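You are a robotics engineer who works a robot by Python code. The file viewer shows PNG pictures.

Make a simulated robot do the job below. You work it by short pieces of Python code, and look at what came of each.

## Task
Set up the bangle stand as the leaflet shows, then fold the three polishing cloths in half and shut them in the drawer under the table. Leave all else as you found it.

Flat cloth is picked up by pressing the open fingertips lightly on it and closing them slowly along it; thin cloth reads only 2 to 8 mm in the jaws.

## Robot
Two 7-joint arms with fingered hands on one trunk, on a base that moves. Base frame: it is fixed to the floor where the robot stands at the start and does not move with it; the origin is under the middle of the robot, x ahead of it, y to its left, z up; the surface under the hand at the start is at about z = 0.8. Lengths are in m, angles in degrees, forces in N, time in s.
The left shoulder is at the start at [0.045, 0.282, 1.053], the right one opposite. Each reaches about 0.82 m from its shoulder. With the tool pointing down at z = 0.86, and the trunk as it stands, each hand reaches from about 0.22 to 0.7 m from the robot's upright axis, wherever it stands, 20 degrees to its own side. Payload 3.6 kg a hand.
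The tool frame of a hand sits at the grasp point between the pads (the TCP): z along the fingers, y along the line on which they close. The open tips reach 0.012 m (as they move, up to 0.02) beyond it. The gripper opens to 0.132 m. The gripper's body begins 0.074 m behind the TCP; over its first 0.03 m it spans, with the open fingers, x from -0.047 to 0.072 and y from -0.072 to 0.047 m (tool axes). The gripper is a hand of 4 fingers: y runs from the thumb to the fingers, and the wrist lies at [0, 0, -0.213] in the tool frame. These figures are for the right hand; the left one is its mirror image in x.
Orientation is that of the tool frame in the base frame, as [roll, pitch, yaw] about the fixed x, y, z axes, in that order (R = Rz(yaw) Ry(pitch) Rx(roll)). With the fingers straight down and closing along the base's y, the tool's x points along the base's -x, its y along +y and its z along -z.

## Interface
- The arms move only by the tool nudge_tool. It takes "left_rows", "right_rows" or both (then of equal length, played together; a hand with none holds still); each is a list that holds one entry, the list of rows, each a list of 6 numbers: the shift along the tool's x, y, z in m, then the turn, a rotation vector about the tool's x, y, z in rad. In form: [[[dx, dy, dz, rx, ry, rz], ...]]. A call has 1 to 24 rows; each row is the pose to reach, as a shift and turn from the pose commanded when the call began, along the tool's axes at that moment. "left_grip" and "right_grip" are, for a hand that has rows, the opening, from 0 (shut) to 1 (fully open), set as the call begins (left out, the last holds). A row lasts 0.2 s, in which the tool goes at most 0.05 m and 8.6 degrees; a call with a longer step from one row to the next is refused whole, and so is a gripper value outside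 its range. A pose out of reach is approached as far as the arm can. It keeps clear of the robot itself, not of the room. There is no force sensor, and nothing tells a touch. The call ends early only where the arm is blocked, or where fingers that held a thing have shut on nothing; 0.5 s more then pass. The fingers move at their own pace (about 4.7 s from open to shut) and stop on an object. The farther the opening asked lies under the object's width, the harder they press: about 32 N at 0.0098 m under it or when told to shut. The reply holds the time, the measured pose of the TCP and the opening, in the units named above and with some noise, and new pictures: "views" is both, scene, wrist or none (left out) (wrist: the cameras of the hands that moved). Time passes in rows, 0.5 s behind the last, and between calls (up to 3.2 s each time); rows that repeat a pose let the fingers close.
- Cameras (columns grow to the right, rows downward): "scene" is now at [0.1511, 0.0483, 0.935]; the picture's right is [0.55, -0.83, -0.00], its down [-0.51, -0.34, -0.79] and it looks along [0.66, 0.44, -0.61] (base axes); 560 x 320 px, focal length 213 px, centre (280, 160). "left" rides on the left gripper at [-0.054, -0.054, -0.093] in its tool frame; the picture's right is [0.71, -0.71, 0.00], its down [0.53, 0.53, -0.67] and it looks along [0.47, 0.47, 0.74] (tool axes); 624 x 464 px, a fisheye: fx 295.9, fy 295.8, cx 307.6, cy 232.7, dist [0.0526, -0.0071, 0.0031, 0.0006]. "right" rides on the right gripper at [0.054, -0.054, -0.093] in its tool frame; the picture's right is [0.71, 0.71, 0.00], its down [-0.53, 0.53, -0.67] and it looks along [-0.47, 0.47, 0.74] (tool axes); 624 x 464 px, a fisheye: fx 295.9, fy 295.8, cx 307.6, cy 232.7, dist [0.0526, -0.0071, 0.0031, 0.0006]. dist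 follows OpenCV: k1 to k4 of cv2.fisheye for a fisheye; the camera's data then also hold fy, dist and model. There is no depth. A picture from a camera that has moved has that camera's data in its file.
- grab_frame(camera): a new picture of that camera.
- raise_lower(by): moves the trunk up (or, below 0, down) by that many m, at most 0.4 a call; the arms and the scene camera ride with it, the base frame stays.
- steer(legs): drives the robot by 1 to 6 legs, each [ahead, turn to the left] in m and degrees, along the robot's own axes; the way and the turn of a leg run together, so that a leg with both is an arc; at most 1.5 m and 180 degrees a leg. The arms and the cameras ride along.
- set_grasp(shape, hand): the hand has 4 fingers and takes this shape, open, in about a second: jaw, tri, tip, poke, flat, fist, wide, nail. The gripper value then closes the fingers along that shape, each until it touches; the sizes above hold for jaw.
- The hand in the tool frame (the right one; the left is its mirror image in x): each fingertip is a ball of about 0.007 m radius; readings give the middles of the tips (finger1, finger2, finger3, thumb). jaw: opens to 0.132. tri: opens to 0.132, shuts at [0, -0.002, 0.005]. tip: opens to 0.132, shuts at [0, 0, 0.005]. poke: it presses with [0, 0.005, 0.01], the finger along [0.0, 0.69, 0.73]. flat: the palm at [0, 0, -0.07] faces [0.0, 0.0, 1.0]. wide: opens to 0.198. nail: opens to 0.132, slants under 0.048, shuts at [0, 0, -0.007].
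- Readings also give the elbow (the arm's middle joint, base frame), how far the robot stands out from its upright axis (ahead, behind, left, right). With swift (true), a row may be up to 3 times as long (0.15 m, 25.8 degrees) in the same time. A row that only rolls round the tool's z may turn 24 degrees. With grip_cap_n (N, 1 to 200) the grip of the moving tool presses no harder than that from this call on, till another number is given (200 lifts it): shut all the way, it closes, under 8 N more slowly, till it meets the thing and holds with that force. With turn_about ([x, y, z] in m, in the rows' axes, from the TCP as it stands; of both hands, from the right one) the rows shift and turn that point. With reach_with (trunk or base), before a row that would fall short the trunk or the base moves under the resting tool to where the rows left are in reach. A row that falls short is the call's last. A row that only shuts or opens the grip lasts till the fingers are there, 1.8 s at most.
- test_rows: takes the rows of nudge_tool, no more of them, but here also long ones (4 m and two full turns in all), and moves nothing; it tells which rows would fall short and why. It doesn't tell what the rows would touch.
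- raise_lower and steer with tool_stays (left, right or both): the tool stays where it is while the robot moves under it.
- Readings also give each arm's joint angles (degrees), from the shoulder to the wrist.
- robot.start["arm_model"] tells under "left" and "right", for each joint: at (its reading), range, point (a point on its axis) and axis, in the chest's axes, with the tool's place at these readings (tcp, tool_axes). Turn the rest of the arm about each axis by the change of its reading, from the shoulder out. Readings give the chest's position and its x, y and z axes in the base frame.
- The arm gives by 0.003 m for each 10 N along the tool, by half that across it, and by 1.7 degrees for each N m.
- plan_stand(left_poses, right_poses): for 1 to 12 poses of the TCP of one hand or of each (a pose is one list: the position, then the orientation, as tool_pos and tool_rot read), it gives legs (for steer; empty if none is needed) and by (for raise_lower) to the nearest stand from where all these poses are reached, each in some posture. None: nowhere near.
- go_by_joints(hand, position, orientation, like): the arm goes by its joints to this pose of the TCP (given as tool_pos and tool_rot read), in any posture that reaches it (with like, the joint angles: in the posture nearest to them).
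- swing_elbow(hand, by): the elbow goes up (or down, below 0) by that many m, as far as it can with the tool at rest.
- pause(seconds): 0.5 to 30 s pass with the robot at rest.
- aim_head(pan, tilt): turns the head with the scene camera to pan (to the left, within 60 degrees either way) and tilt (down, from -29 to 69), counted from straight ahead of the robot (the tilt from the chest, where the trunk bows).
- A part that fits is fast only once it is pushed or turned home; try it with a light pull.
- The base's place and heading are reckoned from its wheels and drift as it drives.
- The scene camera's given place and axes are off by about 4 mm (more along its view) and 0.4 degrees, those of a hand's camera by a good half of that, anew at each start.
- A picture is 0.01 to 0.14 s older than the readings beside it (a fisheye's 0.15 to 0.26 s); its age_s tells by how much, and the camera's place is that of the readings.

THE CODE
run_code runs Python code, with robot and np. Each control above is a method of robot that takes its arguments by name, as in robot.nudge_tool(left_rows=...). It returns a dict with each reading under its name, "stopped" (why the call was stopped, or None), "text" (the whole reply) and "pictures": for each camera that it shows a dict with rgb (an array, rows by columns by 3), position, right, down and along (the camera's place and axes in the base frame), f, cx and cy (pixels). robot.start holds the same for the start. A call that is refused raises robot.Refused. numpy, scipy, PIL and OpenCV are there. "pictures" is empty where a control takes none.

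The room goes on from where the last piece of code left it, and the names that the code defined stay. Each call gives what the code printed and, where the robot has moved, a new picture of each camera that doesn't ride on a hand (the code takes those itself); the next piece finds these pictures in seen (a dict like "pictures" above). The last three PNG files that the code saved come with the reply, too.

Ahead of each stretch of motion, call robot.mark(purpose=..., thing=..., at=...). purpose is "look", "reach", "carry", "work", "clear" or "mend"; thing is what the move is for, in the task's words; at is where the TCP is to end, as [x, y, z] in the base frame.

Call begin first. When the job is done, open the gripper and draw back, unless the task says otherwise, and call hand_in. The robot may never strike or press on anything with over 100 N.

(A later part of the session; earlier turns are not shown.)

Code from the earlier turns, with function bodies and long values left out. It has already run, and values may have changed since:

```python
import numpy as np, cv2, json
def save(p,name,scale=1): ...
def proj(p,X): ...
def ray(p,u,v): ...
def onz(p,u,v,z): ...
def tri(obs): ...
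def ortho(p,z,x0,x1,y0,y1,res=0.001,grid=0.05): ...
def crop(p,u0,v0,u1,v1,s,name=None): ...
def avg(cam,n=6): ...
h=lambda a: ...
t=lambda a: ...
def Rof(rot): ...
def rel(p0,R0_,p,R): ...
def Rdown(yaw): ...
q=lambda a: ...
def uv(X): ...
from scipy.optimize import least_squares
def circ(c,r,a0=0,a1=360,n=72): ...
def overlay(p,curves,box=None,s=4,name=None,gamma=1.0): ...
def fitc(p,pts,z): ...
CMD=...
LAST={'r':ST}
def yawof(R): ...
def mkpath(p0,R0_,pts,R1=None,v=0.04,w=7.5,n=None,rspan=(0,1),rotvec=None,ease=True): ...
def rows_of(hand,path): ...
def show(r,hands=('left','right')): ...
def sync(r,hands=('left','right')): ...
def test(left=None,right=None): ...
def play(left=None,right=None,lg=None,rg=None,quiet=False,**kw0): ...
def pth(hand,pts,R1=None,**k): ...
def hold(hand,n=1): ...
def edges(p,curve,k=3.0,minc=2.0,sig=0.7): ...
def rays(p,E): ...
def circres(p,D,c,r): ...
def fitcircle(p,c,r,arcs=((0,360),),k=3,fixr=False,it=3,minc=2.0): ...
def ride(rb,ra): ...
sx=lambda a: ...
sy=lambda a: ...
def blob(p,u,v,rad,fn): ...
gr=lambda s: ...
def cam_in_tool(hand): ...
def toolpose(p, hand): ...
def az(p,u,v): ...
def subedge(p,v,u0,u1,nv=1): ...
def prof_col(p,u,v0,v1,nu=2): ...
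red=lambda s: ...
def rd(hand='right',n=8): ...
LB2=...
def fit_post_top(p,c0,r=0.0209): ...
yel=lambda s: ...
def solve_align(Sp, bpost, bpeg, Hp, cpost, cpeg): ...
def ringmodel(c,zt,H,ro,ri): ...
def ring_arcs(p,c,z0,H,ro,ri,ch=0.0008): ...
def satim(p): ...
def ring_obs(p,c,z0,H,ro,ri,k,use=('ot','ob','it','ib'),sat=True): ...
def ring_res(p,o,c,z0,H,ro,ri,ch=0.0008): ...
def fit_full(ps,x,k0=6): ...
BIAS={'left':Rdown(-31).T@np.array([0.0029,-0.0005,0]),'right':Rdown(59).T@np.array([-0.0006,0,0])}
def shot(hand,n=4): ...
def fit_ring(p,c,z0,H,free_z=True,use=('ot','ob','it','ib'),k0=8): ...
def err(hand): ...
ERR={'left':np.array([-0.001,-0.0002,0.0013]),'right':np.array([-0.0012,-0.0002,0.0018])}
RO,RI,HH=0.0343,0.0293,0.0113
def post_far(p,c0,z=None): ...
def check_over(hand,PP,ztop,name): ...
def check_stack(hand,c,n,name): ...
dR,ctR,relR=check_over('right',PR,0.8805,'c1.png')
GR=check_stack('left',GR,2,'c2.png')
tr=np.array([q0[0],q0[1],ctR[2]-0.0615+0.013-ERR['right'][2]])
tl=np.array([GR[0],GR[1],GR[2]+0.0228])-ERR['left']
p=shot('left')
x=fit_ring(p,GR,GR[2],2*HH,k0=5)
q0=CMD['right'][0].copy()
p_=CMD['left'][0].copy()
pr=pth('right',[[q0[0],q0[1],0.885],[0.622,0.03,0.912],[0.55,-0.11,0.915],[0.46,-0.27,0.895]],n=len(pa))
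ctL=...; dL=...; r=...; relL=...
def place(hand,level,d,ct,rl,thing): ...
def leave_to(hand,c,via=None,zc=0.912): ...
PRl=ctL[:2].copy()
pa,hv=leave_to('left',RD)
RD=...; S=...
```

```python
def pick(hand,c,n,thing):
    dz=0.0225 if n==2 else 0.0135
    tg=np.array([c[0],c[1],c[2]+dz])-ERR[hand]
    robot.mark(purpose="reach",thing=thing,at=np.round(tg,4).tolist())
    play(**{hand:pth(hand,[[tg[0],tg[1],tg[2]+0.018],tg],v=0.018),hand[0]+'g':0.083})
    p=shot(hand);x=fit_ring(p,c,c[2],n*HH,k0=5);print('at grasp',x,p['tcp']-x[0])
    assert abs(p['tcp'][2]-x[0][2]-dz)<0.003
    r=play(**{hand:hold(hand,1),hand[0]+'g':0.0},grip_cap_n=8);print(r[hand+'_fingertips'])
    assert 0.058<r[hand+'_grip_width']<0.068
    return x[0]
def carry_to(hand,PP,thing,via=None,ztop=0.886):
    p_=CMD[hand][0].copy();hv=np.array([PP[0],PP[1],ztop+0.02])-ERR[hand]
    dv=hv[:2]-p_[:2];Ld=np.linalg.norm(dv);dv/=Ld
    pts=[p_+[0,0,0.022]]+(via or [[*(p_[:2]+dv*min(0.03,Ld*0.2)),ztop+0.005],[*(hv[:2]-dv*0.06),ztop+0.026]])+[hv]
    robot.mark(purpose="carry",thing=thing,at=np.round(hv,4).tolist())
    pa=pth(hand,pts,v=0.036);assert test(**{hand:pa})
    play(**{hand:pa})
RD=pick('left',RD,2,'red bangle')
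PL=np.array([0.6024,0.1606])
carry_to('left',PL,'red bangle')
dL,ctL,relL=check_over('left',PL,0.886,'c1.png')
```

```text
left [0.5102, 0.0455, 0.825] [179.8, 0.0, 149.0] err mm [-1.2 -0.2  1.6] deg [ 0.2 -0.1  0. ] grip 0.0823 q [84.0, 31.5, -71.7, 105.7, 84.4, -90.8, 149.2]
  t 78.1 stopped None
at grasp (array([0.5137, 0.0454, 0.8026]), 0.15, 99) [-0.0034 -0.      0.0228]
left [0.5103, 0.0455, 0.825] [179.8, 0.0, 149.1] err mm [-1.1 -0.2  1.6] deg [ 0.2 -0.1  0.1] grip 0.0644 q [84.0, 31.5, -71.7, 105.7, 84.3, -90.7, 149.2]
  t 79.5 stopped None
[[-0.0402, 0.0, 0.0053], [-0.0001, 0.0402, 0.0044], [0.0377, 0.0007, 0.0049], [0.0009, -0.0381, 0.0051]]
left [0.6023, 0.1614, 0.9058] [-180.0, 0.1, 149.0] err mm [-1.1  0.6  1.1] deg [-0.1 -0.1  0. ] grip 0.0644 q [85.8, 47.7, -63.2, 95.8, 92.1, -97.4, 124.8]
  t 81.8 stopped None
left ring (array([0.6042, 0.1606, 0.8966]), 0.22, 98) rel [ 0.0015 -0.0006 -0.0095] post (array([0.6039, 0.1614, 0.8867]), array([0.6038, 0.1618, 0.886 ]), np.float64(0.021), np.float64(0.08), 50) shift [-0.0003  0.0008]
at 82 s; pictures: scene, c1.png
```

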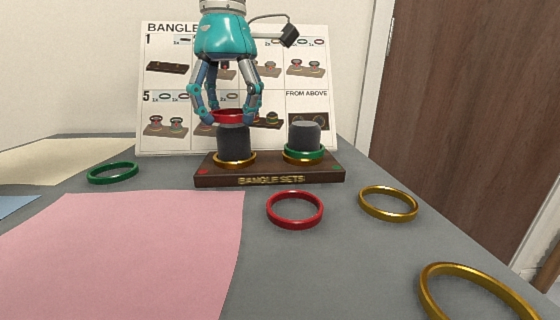

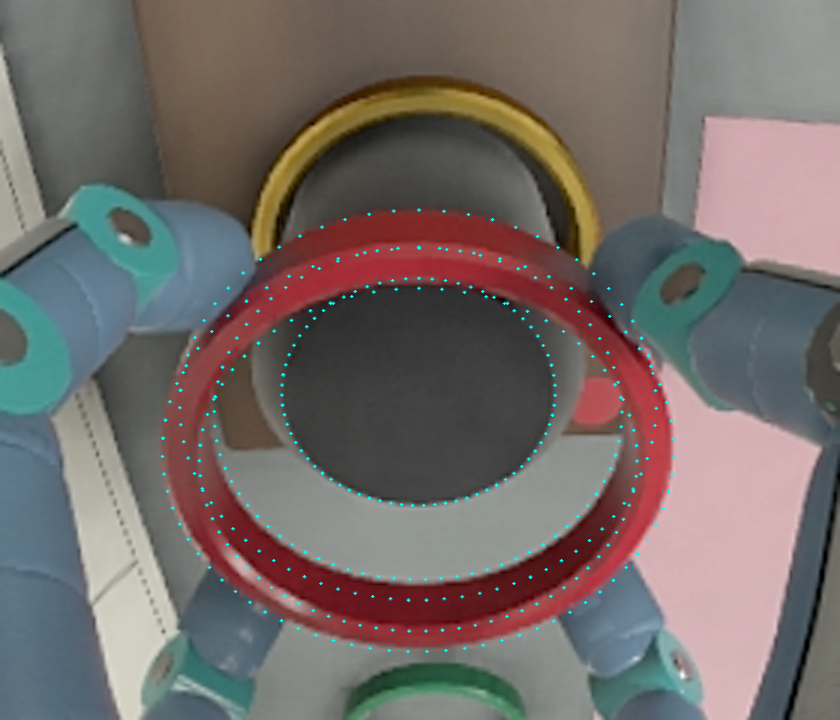

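```python
place('left',1,dL+np.array([-0.0006,-0.0002]),ctL,relL,'red bangle');PL=ctL[:2].copy()
GR[2]=0.8048
pa,hv=leave_to('left',GR)
robot.mark(purpose="reach",thing="green bangle",at=np.round(hv,4).tolist())
if test(pa):
    play(left=pa);GR=check_stack('left',GR,1,'c2.png')
    S=avg('scene',4);crop(S,180,100,355,195,7,'c3.png')
```

```text
left [0.6013, 0.161, 0.847] [179.9, 0.1, 149.0] err mm [-1.3 -0.3  1.6] deg [ 0.  -0.1  0. ] grip 0.0644 q [81.5, 46.8, -67.4, 96.8, 87.7, -91.6, 125.1]
  t 83.7 stopped None
left [0.5489, 0.3555, 0.8595] [179.8, 0.2, 149.0] err mm [-2.   0.2  1. ] deg [ 0.1 -0.3  0. ] grip 0.0866 q [67.9, 80.1, -60.1, 112.3, 92.9, -87.3, 106.6]
  t 87.4 stopped None
left stack (array([0.5494, 0.3565, 0.8022]), 0.12, 99) tcp [0.5489 0.3553 0.86  ]
at 87 s; pictures: scene, c2.png, c3.png
```

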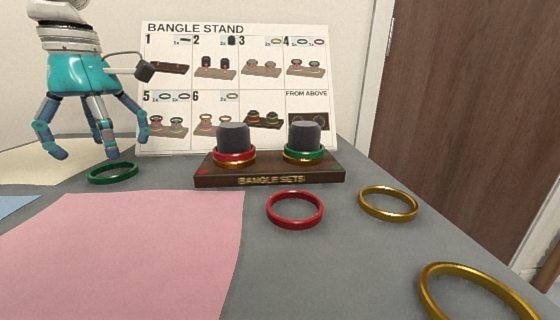

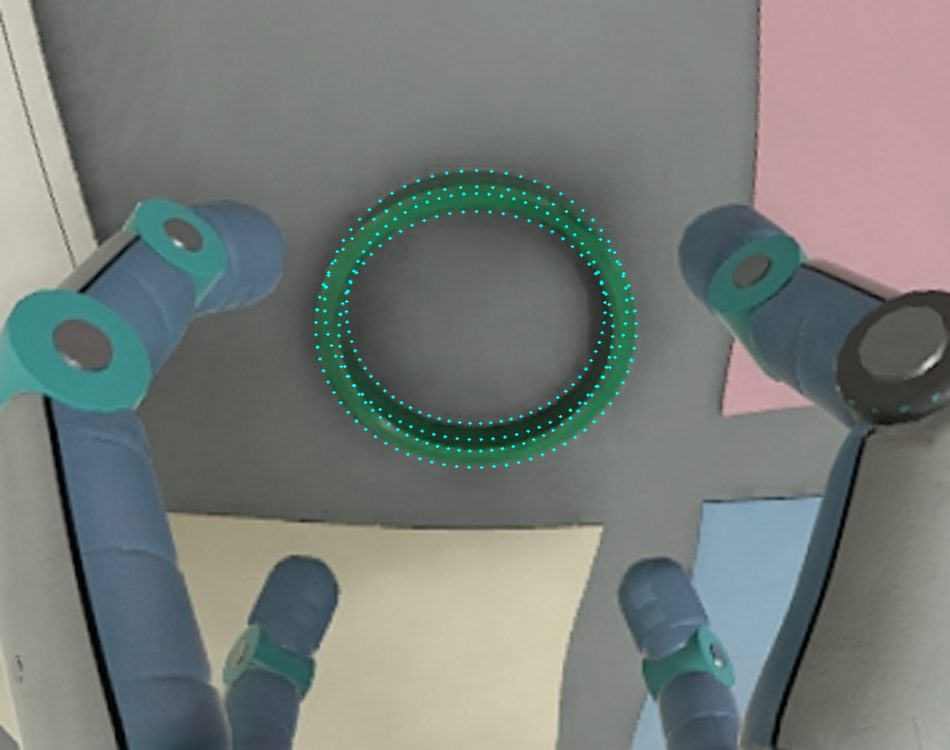

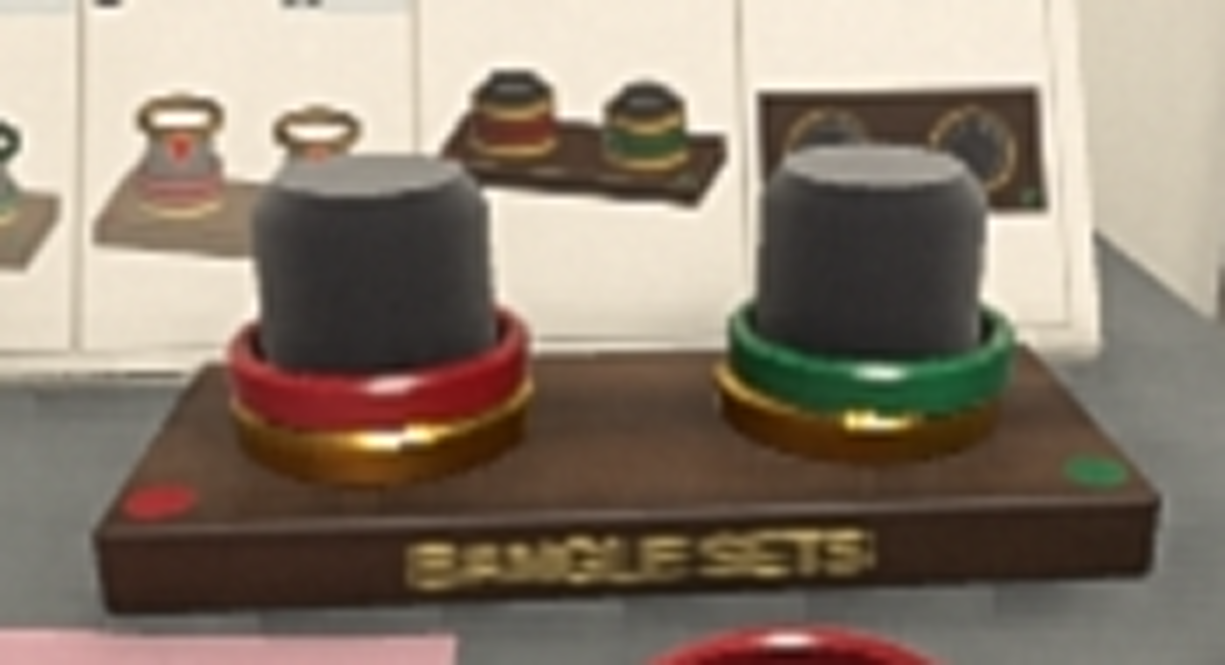

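```python
GR[2]=0.8030
GR=pick('left',GR,1,'green bangle')
carry_to('left',PRl,'green bangle',via=[[0.565,0.30,0.9],[0.60,0.17,0.917],[0.626,0.08,0.915]])
dL,ctL,relL=check_over('left',PRl,0.886,'c1.png')
```

```text
left [0.549, 0.3563, 0.8166] [179.7, 0.1, 149.1] err mm [-1.4 -0.4  1.4] deg [ 0.2 -0.2  0.1] grip 0.0827 q [63.7, 78.2, -62.1, 111.8, 88.2, -83.1, 106.9]
  t 88.4 stopped None
at grasp (array([0.5503, 0.3551, 0.7998]), 0.11, 99) [-0.0011  0.001   0.0172]
Traceback (most recent call last):
  File "code49", line 3, in <module>
    GR=pick('left',GR,1,'green bangle')
  File "code47", line 8, in pick
    assert abs(p['tcp'][2]-x[0][2]-dz)<0.003
           ^^^^^^^^^^^^^^^^^^^^^^^^^^^^^^^^^
AssertionError
at 88 s; pictures: scene
```

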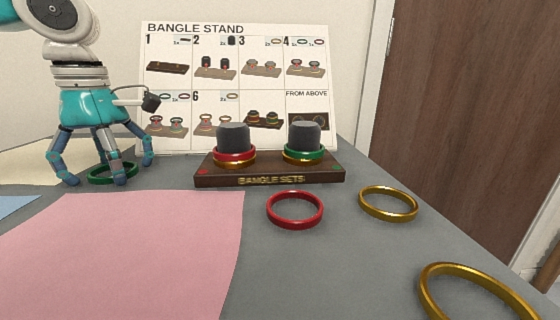

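```python
p=shot('left');x=fit_ring(p,GR,GR[2],HH,k0=5);print(x,p['tcp']-x[0])
overlay(p,ringmodel(x[0][:2],x[0][2],HH,RO,RI),(170,60,450,300),4,'c1.png',0.8)
S=avg('scene',6);crop(S,40,125,170,200,10,'c3.png')
print(LAST['r']['left_fingertips'])
```

```text
(array([0.5503, 0.3551, 0.7997]), 0.12, 99) [-0.0011  0.001   0.0173]
[[-0.0482, -0.0001, 0.0049], [-0.0001, 0.0478, 0.0053], [0.048, -0.0002, 0.005], [-0.0001, -0.0473, 0.0046]]
at 88 s; pictures: c1.png, c3.png
```

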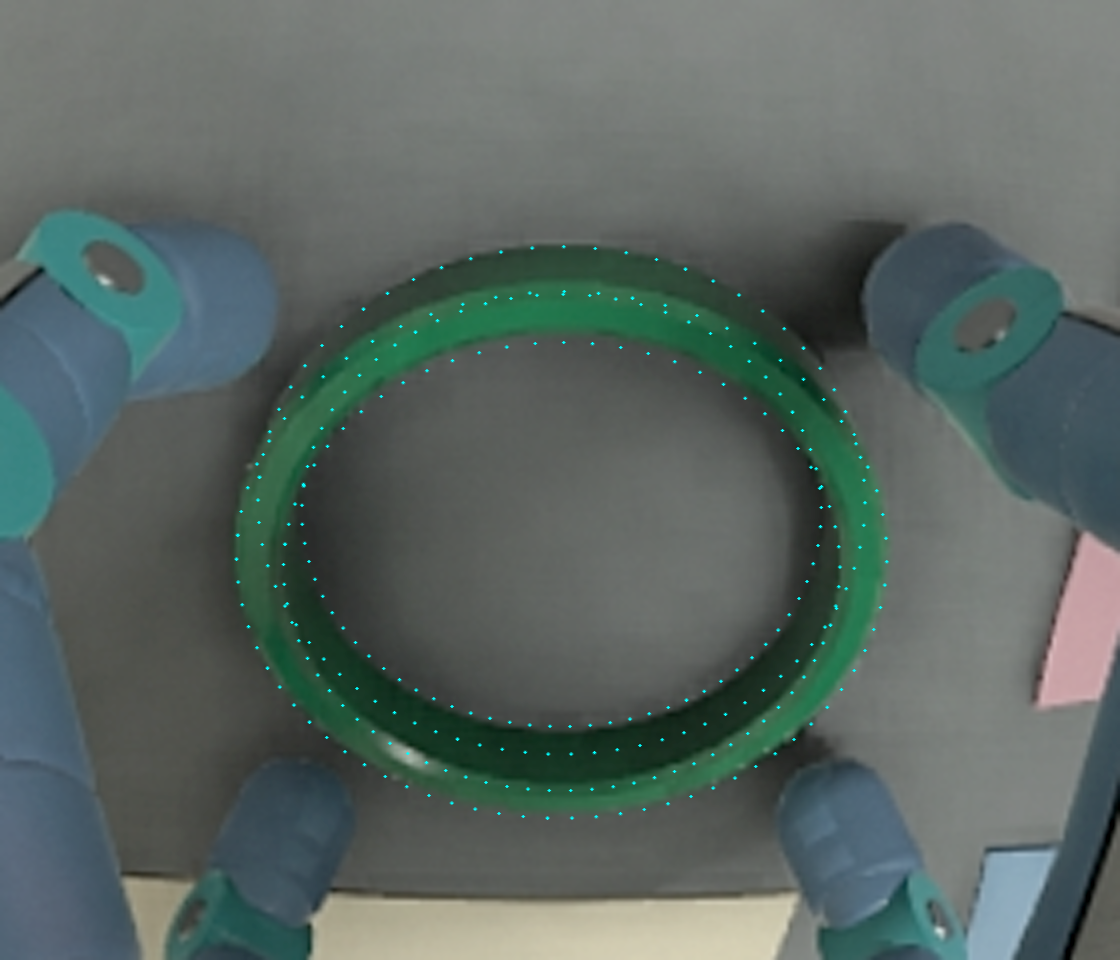

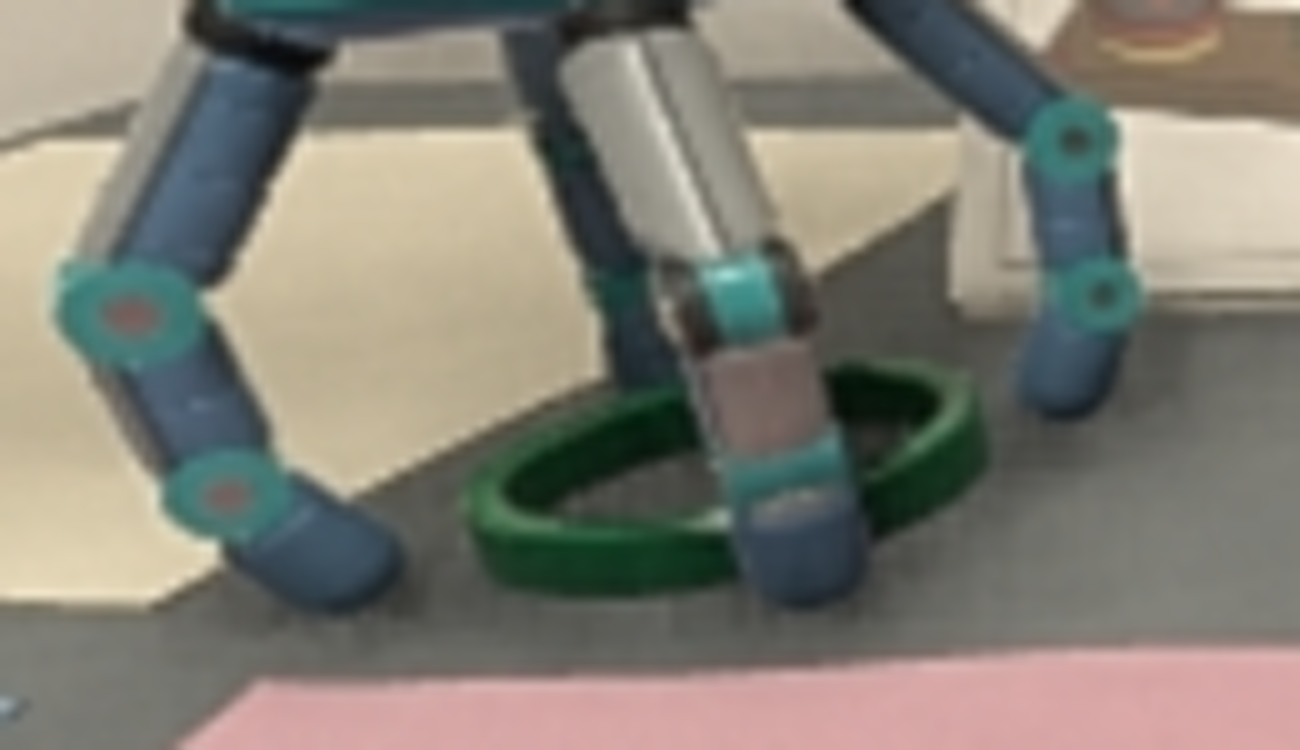

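```python
pk=(170+(1037+.5)/4-.5,60+(709+.5)/4-.5);bl=(170+(984+.5)/4-.5,60+(850+.5)/4-.5)
b2=lambda a,b:(120+(a+.5)/2.5-.5,30+(b+.5)/2.5-.5)
hp=dict(p);hp['position']=p['position']+(np.array([0.5489,0.3553,0.86])-p['tcp'])
print(tri([(p,*pk),(hp,*b2(722,415))]),tri([(p,*bl),(hp,*b2(704,503))]))
q_=dict(LB2);q_['position']=q_['position']+Rdown(-31)@BIAS['left']
print(tri([(p,*pk),(q_,h(796),h(515))]))
for z in (0.800,0.804): print(z,onz(p,*pk,z),onz(q_,h(796),h(515),z),onz(hp,*b2(722,415),z))
for z0 in (0.7997,0.8035):
    o=ring_obs(p,x[0][:2],0.7997,HH,RO,RI,2)
    f=least_squares(lambda y:ring_res(p,o,y[:2],z0,*y[2:]),[0.55,0.355,HH,RO,RI],loss='cauchy',f_scale=0.3,x_scale=0.001);print(z0,f.x,np.median(abs(f.fun)))
print(LAST['r']['chest position'])
```

```text
(array([0.4747, 0.3732, 0.7895]), [[-0.5, 0.2], [0.4, -0.2]]) (array([0.4621, 0.4088, 0.784 ]), [[0.1, -0.1], [-0.1, 0.0]])
(array([0.4765, 0.3703, 0.796 ]), [[2.6, 3.9], [-1.5, -2.3]])
0.8 [0.4827 0.365  0.8   ] [0.4763 0.3693 0.8   ] [0.4809 0.3675 0.8   ]
0.804 [0.4859 0.3619 0.804 ] [0.4791 0.3656 0.804 ] [0.4832 0.3652 0.804 ]
0.7997 [0.5504 0.355  0.0111 0.0345 0.0296] 0.0804079508785159
0.8035 [0.551  0.3525 0.0108 0.0333 0.0286] 0.07802305340049581
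[0.1331, 0.0007, 1.054]
at 88 s; pictures: none, as the robot has not moved
```

```python
tg=CMD['left'][0]+[0.001,-0.001,-0.0035]
robot.mark(purpose="reach",thing="green bangle",at=np.round(tg,4).tolist())
r=play(left=pth('left',[tg],n=1)+[(tg,CMD['left'][1])],lg=0.0,grip_cap_n=8);print(r['left_fingertips'])
p=shot('left');x=fit_ring(p,GR,0.8,HH,k0=5);print(x,p['tcp']-x[0])
assert 0.058<r['left_grip_width']<0.068
carry_to('left',PRl,'green bangle',via=[[0.565,0.30,0.9],[0.60,0.17,0.917],[0.626,0.08,0.915]])
dL,ctL,relL=check_over('left',PRl,0.886,'c1.png')
```

```text
left [0.551, 0.3555, 0.8162] [179.7, 0.1, 149.0] err mm [-0.4 -0.2  4.5] deg [ 0.2 -0.2  0. ] grip 0.0694 q [63.7, 77.8, -62.1, 111.3, 88.1, -83.2, 106.7]
  t 89.3 stopped None
[[-0.0459, 0.0003, 0.0056], [0.0001, 0.0439, 0.0049], [0.0449, -0.0003, 0.005], [0.0005, -0.0384, 0.0049]]
(array([0.5507, 0.3551, 0.8046]), 0.19, 97) [0.0003 0.0007 0.012 ]
Traceback (most recent call last):
  File "code52", line 6, in <module>
    assert 0.058<r['left_grip_width']<0.068
           ^^^^^^^^^^^^^^^^^^^^^^^^^^^^^^^^
AssertionError
at 89 s; pictures: scene
```

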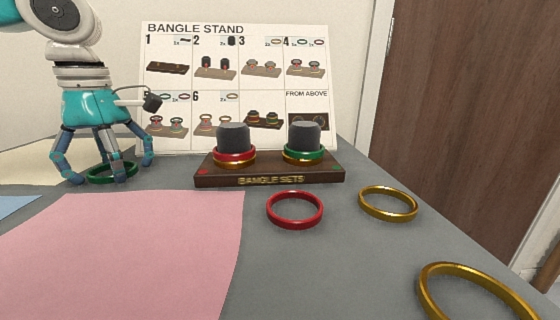

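```python
p=shot('left');x=fit_ring(p,GR,0.8046,HH,k0=5);print(x,p['tcp']-x[0],p['tcp'])
overlay(p,ringmodel(x[0][:2],x[0][2],HH,RO,RI),(170,60,450,300),4,'c1.png',0.8)
S=avg('scene',6);crop(S,40,125,170,200,10,'c3.png')
g=robot.grab_frame(camera='left');print(g['text'])
```

```text
(array([0.5506, 0.3551, 0.8046]), 0.18, 98) [0.0004 0.0007 0.0121] [0.551  0.3558 0.8167]
taken
at 89 s; pictures: c1.png, c3.png
```

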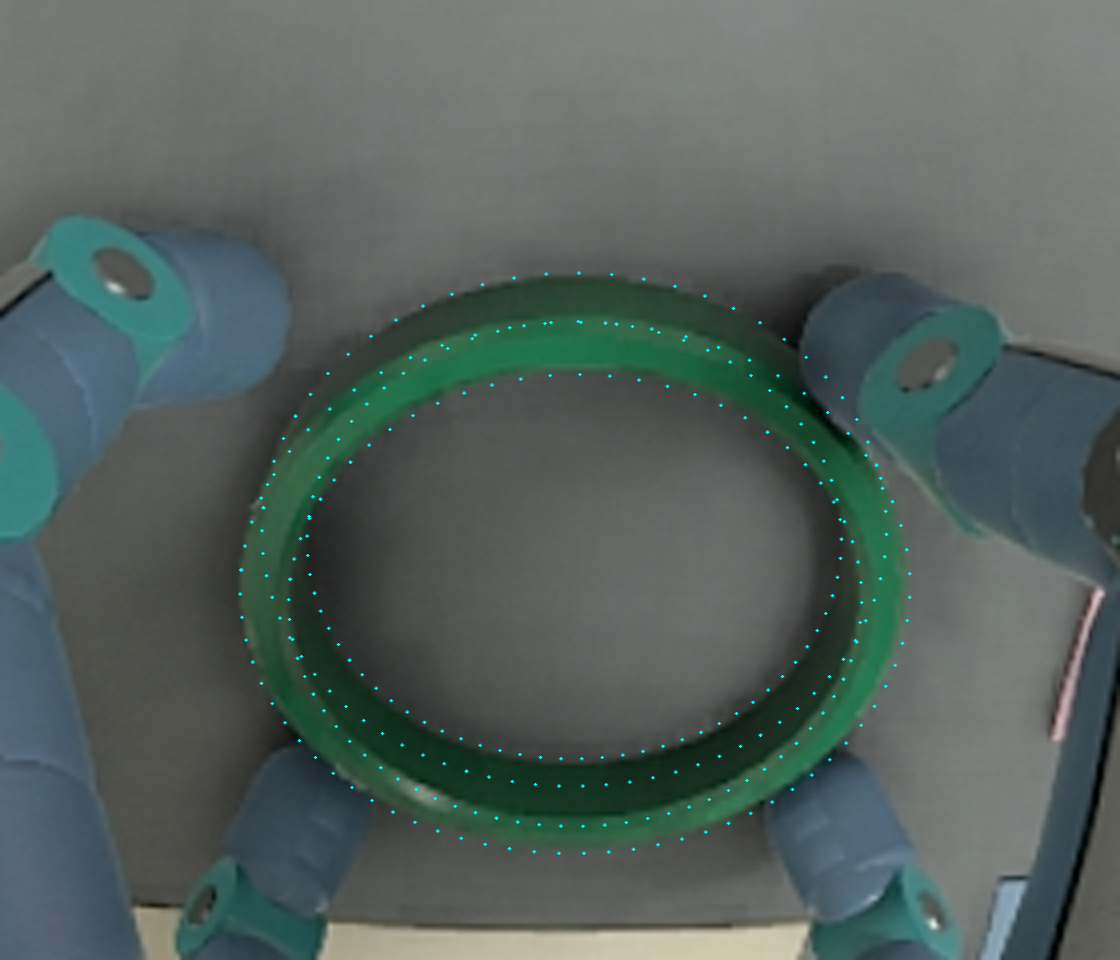

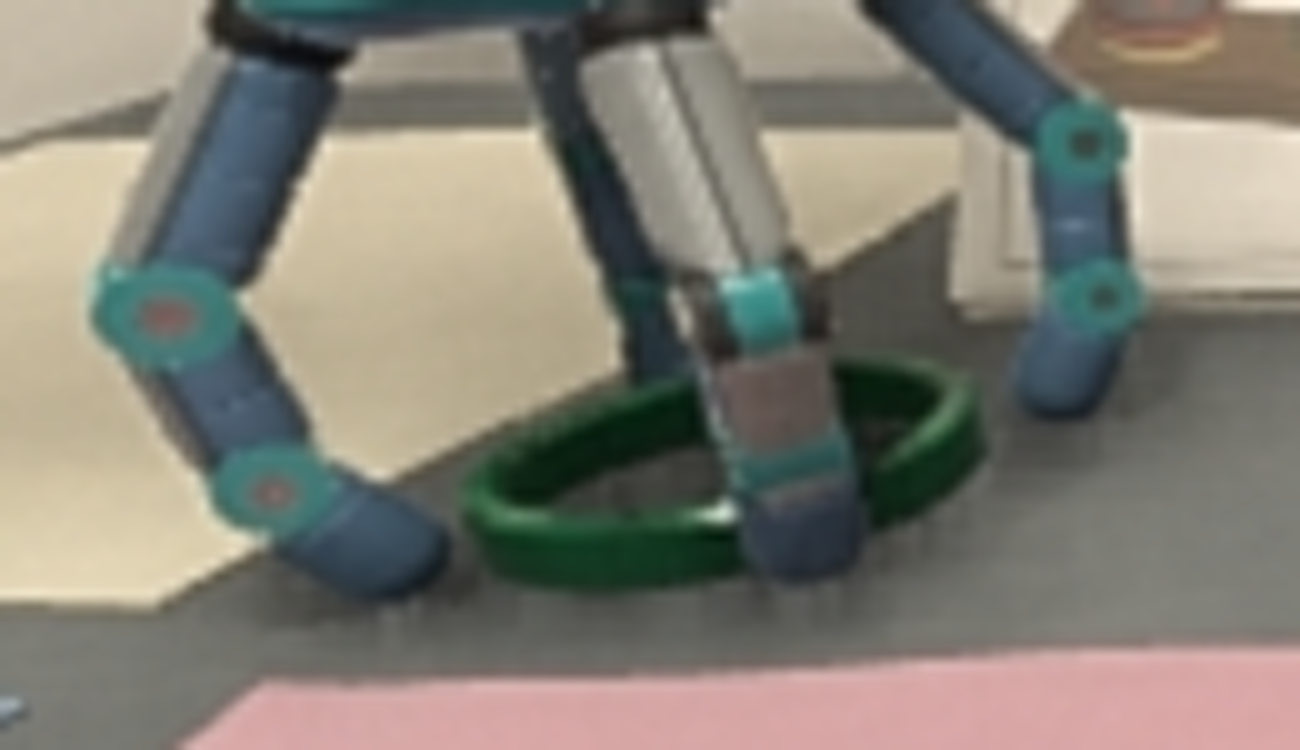

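```python
tg=CMD['left'][0]+[0,0,0.0043]
robot.mark(purpose="mend",thing="green bangle",at=np.round(tg,4).tolist())
r=play(left=[(tg,CMD['left'][1])]*3,lg=0.0,grip_cap_n=8);print(r['left_fingertips'])
p=shot('left');x=fit_ring(p,GR,0.8046,HH,k0=5);print(x,p['tcp']-x[0],p['age_s'])
crop(p,170,60,450,300,3,'c2.png')
ft=np.array(r['left_fingertips']);rad=np.hypot(ft[:,0],ft[:,1]);print(rad)
if 0.058<r['left_grip_width']<0.068 and rad[0]+rad[2]<0.081:
    carry_to('left',PRl,'green bangle',via=[[0.565,0.30,0.9],[0.60,0.17,0.917],[0.626,0.08,0.915]])
    dL,ctL,relL=check_over('left',PRl,0.886,'c1.png')
```

```text
left [0.5504, 0.3553, 0.817] [-180.0, -0.1, 149.0] err mm [-1.  -0.4  1. ] deg [0.1 0.1 0. ] grip 0.0601 q [63.9, 77.7, -62.0, 111.2, 88.5, -83.5, 106.7]
  t 90.5 stopped None
[[-0.0386, 0.0, 0.0049], [-0.0002, 0.0421, 0.0051], [0.0386, -0.0006, 0.0057], [-0.0001, -0.0338, 0.0051]]
(array([0.5518, 0.3578, 0.8052]), 0.23, 94) [-0.0013 -0.0024  0.0123] 0.231
[0.0386 0.0421 0.0386 0.0338]
left [0.6368, 0.0488, 0.9063] [-180.0, -0.2, 149.0] err mm [-1.3  0.   1.6] deg [0.1 0.2 0. ] grip 0.0601 q [94.2, 27.3, -67.0, 72.7, 90.8, -96.6, 123.4]
  t 93.8 stopped None
left ring (array([0.6387, 0.0512, 0.8943]), 0.22, 92) rel [ 0.0016  0.0026 -0.0124] post (array([0.6364, 0.0494, 0.8874]), array([0.6361, 0.0503, 0.886 ]), np.float64(0.0212), np.float64(0.06), 50) shift [-0.0023 -0.0018]
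at 94 s; pictures: scene, c2.png, c1.png
```

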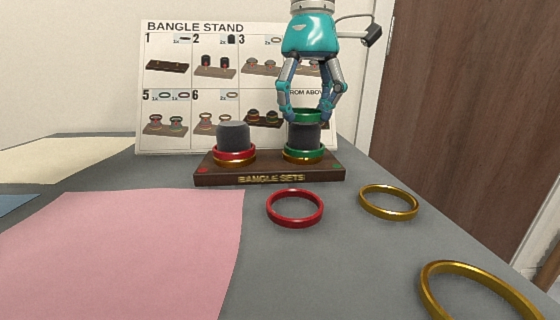

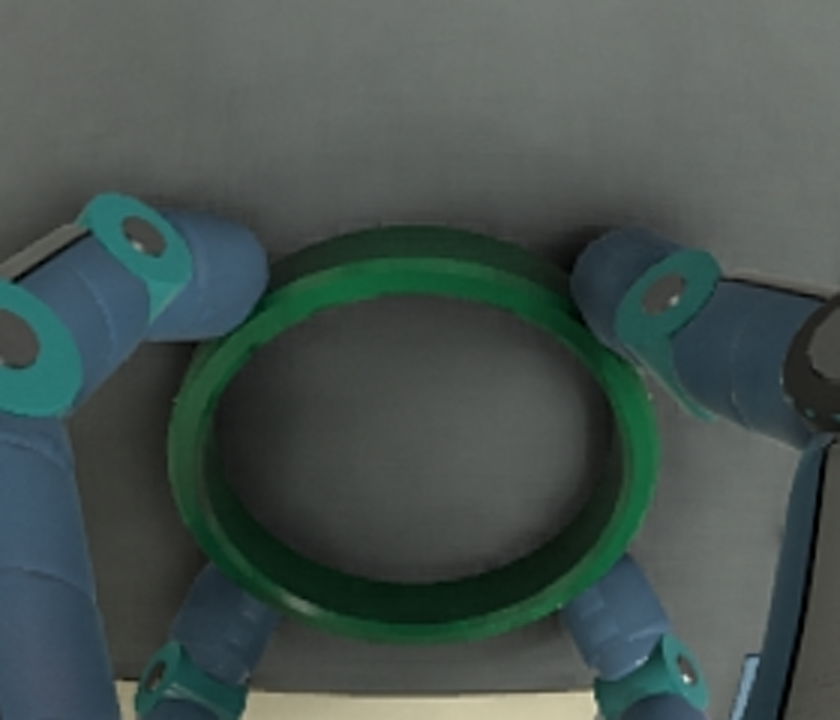

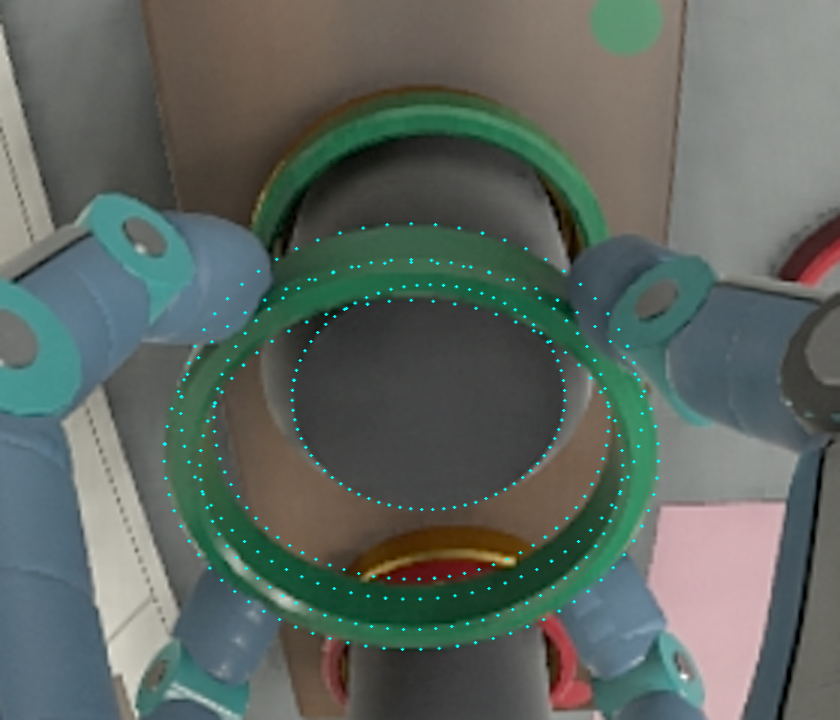

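```python
_mk=mkpath
def soft(pa):
    if len(pa)<2: return pa
    (p1,R1),(p0,R0_)=pa[-1],pa[-2]
    return pa[:-1]+[(p1+(p0-p1)*0.25,R1),(p1,R1)]
def pth(hand,pts,R1=None,sf=True,**k):
    if k.get('n') and sf and k['n']>2: k['n']-=1
    elif k.get('n'): sf=False
    pa=mkpath(CMD[hand][0],CMD[hand][1],pts,R1,**k)
    return soft(pa) if sf else pa
place('left',2,dL,ctL,relL,'green bangle');PRl=ctL[:2].copy()
RD=np.array([0.511,0.0455,0.8042])
pa,hv=leave_to('left',RD)
robot.mark(purpose="reach",thing="red bangle",at=np.round(hv,4).tolist())
if test(pa):
    play(left=pa);RD=check_stack('left',RD,1,'c2.png')
    S=avg('scene',4);crop(S,180,100,355,195,7,'c3.png')
```

```text
left [0.6344, 0.047, 0.8621] [-180.0, -0.1, 149.1] err mm [-1.6 -0.1  1.7] deg [0.1 0.1 0.1] grip 0.0605 q [90.0, 26.3, -68.7, 74.0, 87.5, -93.1, 124.3]
  t 95.5 stopped None
left [0.5107, 0.0454, 0.8589] [179.8, -0.1, 149.1] err mm [-1.3 -0.3  1. ] deg [ 0.2 -0.   0.1] grip 0.0874 q [86.8, 32.3, -68.8, 105.8, 88.1, -93.5, 149.4]
  t 98.8 stopped None
left stack (array([0.5132, 0.0446, 0.8039]), 0.11, 99) tcp [0.5108 0.0452 0.8591]
at 99 s; pictures: scene, c2.png, c3.png
```

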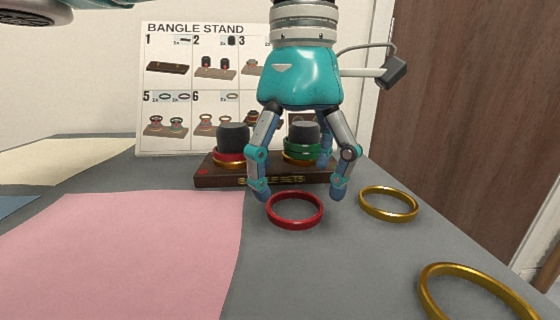

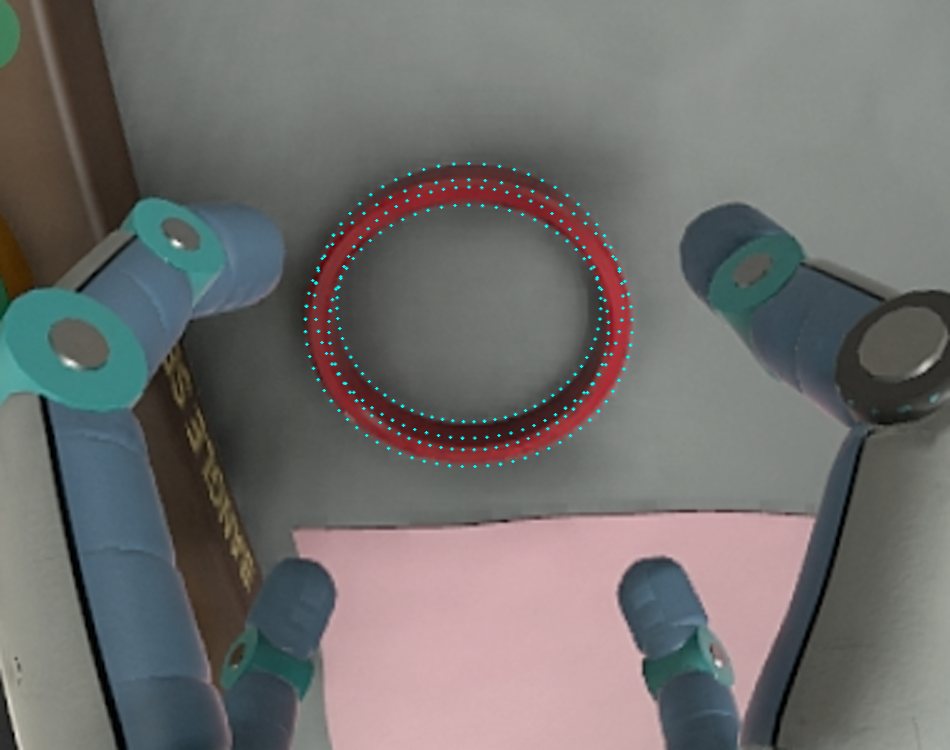

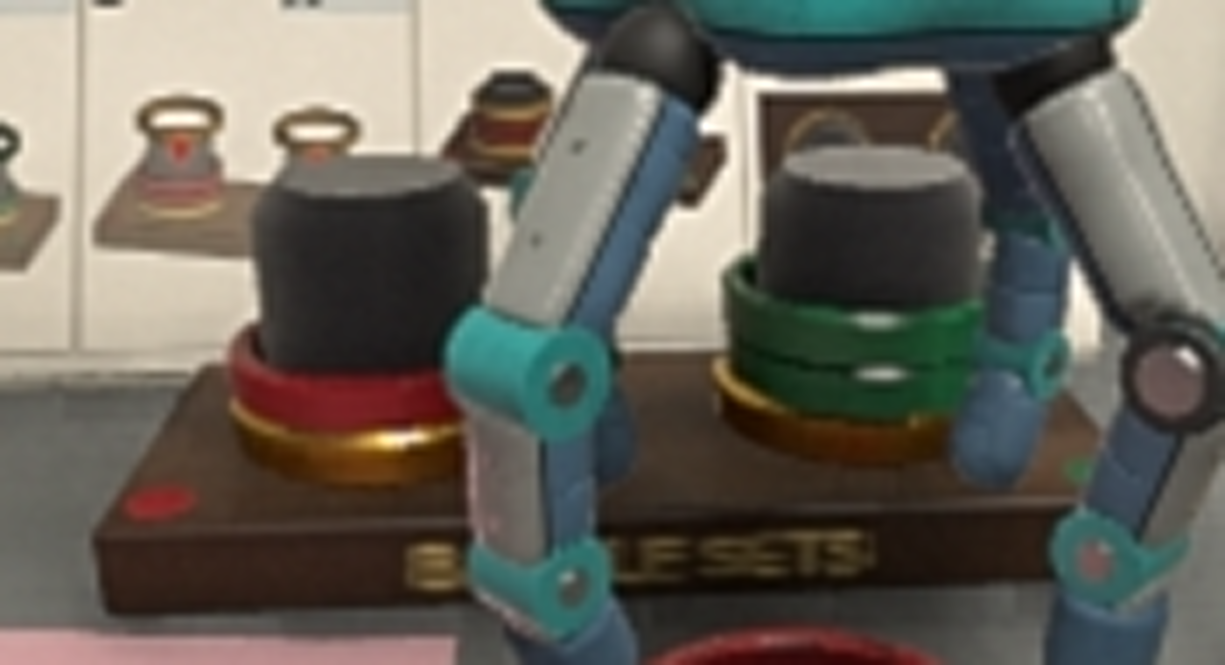

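```python
RD=pick('left',RD,1,'red bangle')
carry_to('left',PL,'red bangle')
dL,ctL,relL=check_over('left',PL,0.886,'c1.png')
place('left',2,dL,ctL,relL,'red bangle');PL=ctL[:2].copy()
G2=np.array([0.5497,-0.0697,0.8045])
pa,hv=leave_to('left',G2,via=[[0.572,0.04,0.912],[0.556,-0.04,0.893]])
robot.mark(purpose="reach",thing="gold bangle",at=np.round(hv,4).tolist())
if test(pa):
    play(left=pa);G2=check_stack('left',G2,1,'c2.png')
    S=avg('scene',4);crop(S,180,100,355,195,7,'c3.png')
```

```text
left [0.5126, 0.0447, 0.8169] [-179.9, 0.1, 149.1] err mm [-1.6 -0.1  0.8] deg [-0.1 -0.   0.1] grip 0.0827 q [82.9, 31.2, -71.8, 104.9, 83.2, -90.2, 148.5]
  t 100.1 stopped None
at grasp (array([0.5136, 0.045 , 0.8028]), 0.13, 98) [-0.0006 -0.0004  0.0145]
left [0.5125, 0.0446, 0.8171] [-179.9, 0.1, 149.1] err mm [-1.7 -0.2  1. ] deg [-0.1 -0.   0.1] grip 0.064 q [82.9, 31.2, -71.8, 104.9, 83.2, -90.2, 148.5]
  t 101.6 stopped None
[[-0.0392, 0.0005, 0.0051], [-0.0001, 0.0403, 0.0049], [0.0401, -0.0001, 0.0052], [0.0002, -0.0373, 0.0052]]
left [0.6039, 0.1618, 0.9062] [180.0, -0.1, 149.0] err mm [-1.   0.2  1.5] deg [0.1 0.1 0. ] grip 0.064 q [86.9, 48.0, -64.3, 95.3, 93.1, -96.9, 124.4]
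  t 104.1 stopped None
left ring (array([0.6045, 0.1619, 0.8933]), 0.22, 95) rel [ 0.0005  0.0001 -0.0133] post (array([0.6032, 0.1601, 0.8879]), array([0.6028, 0.1613, 0.886 ]), np.float64(0.0213), np.float64(0.09), 50) shift [-0.0013 -0.0018]
left [0.6022, 0.1592, 0.8632] [180.0, 0.0, 149.1] err mm [-1.5 -0.8  1.4] deg [0.  0.  0.1] grip 0.0636 q [82.9, 46.8, -66.2, 96.3, 89.1, -93.3, 125.1]
  t 105.8 stopped None
left [0.5492, -0.0699, 0.8599] [-180.0, -0.3, 149.1] err mm [-1.5 -0.4  1.7] deg [0.2 0.3 0.1] grip 0.0877 q [94.4, 11.4, -70.2, 75.1, 87.8, -92.4, 141.0]
  t 109.5 stopped None
left stack (array([ 0.5496, -0.0706,  0.8024]), 0.11, 99) tcp [ 0.5494 -0.0699  0.8603]
at 110 s; pictures: scene, c1.png, c2.png, c3.png
```

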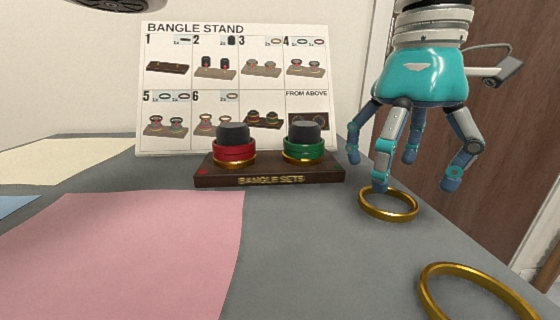

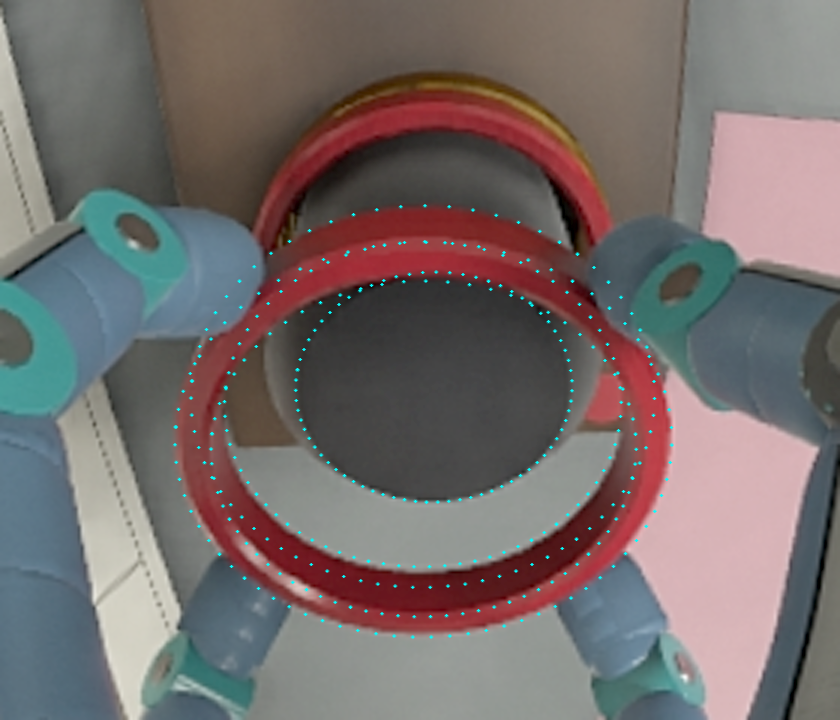

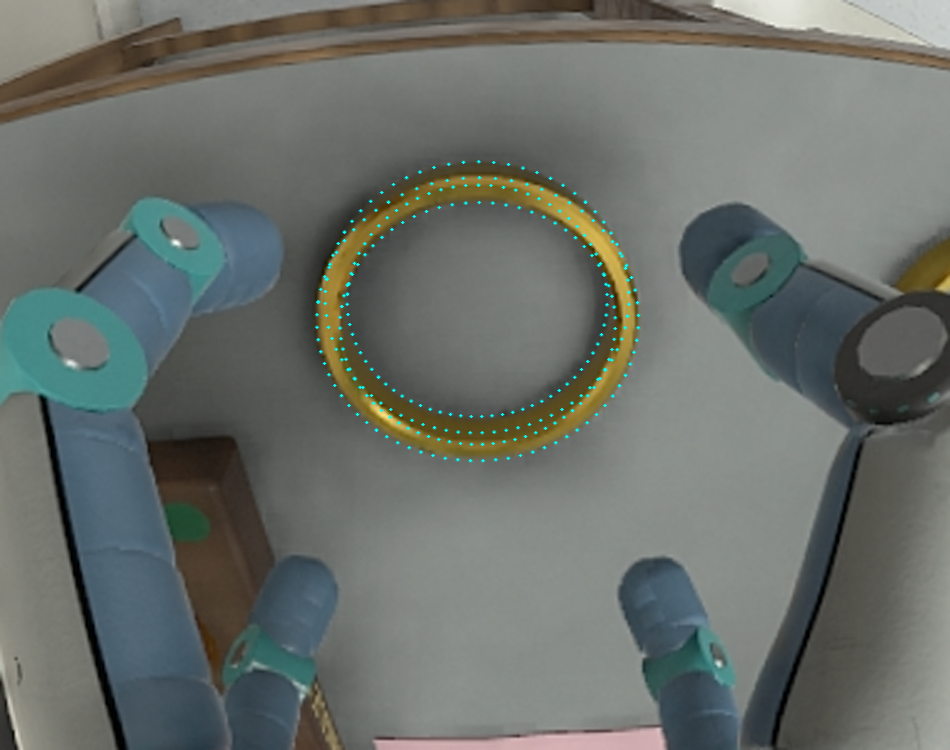

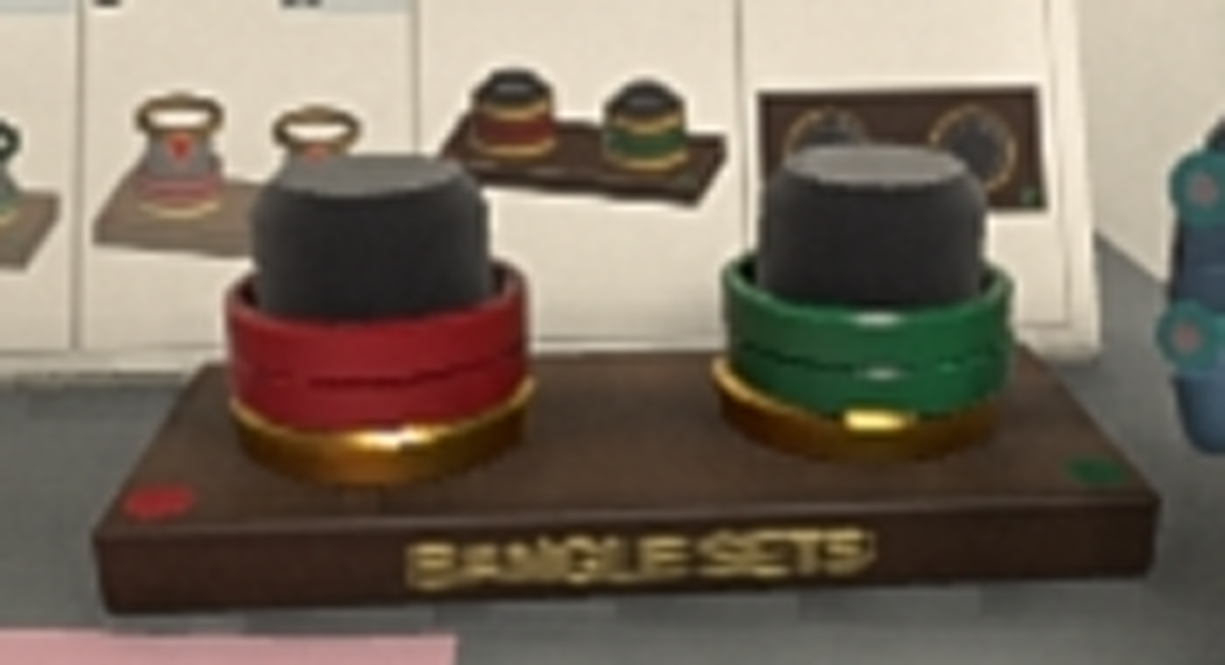

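```python
G2[2]=0.8035
G2=pick('left',G2,1,'gold bangle')
p_=CMD['left'][0].copy();hv=np.array([PL[0],PL[1],0.906])-ERR['left']
pa=pth('left',[p_+[0,0,0.022],[0.553,-0.045,0.885],[0.565,0.03,0.91],[0.587,0.115,0.914],hv],v=0.036)
G1=np.array([0.4161,-0.0985,0.7995])
pr=hold('right',3)+pth('right',[[0.43,-0.16,0.885],np.array([G1[0],G1[1],0.855])-ERR['right']],n=len(pa)-3)
print(len(pa),len(pr),min(np.linalg.norm(a[0]-b[0]) for a,b in zip(pa,pr)))
robot.mark(purpose="carry",thing="gold bangle",at=np.round(hv,4).tolist())
if test(pa,pr):
    play(pa,pr)
    dL,ctL,relL=check_over('left',PL,0.886,'c1.png')
    G1=check_stack('right',G1,1,'c2.png')
```

```text
left [0.5495, -0.0705, 0.8173] [-180.0, -0.3, 149.1] err mm [-1.1 -0.1  1.6] deg [0.2 0.3 0.1] grip 0.0835 q [90.6, 9.8, -72.9, 74.1, 84.4, -89.1, 140.6]
  t 110.7 stopped None
at grasp (array([ 0.5503, -0.0695,  0.8026]), 0.12, 98) [-0.0005 -0.0013  0.0151]
left [0.5494, -0.0705, 0.8174] [-180.0, -0.3, 149.1] err mm [-1.2 -0.1  1.7] deg [0.2 0.3 0.1] grip 0.0628 q [90.6, 9.8, -72.8, 74.2, 84.4, -89.1, 140.6]
  t 112.2 stopped None
[[-0.0381, 0.0006, 0.0047], [-0.0007, 0.0389, 0.0049], [0.0392, -0.0003, 0.0046], [0.0004, -0.0372, 0.0047]]
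12 12 0.2255185479598533
left [0.6035, 0.1604, 0.906] [180.0, -0.1, 149.0] err mm [-0.7  0.1  1.3] deg [0.1 0.1 0. ] grip 0.0628 q [86.8, 47.8, -64.1, 95.4, 92.9, -97.1, 124.7]
right [0.4159, -0.0987, 0.8559] [179.9, -0.1, -121.0] err mm [-1.4 -0.4  2.7] deg [-0.   0.1 -0. ] grip 0.0874 q [83.8, 41.6, -68.0, 131.5, 89.7, -93.0, -42.7]
  t 115.1 stopped None
left ring (array([0.6043, 0.1601, 0.8932]), 0.29, 93) rel [ 0.0008 -0.0002 -0.0131] post (array([0.6034, 0.1609, 0.8871]), array([0.6032, 0.1616, 0.886 ]), np.float64(0.0211), np.float64(0.1), 50) shift [-0.0009  0.0008]
right stack (array([ 0.4163, -0.0988,  0.7994]), 0.15, 100) tcp [ 0.4161 -0.0981  0.856 ]
at 115 s; pictures: scene, c1.png, c2.png
```

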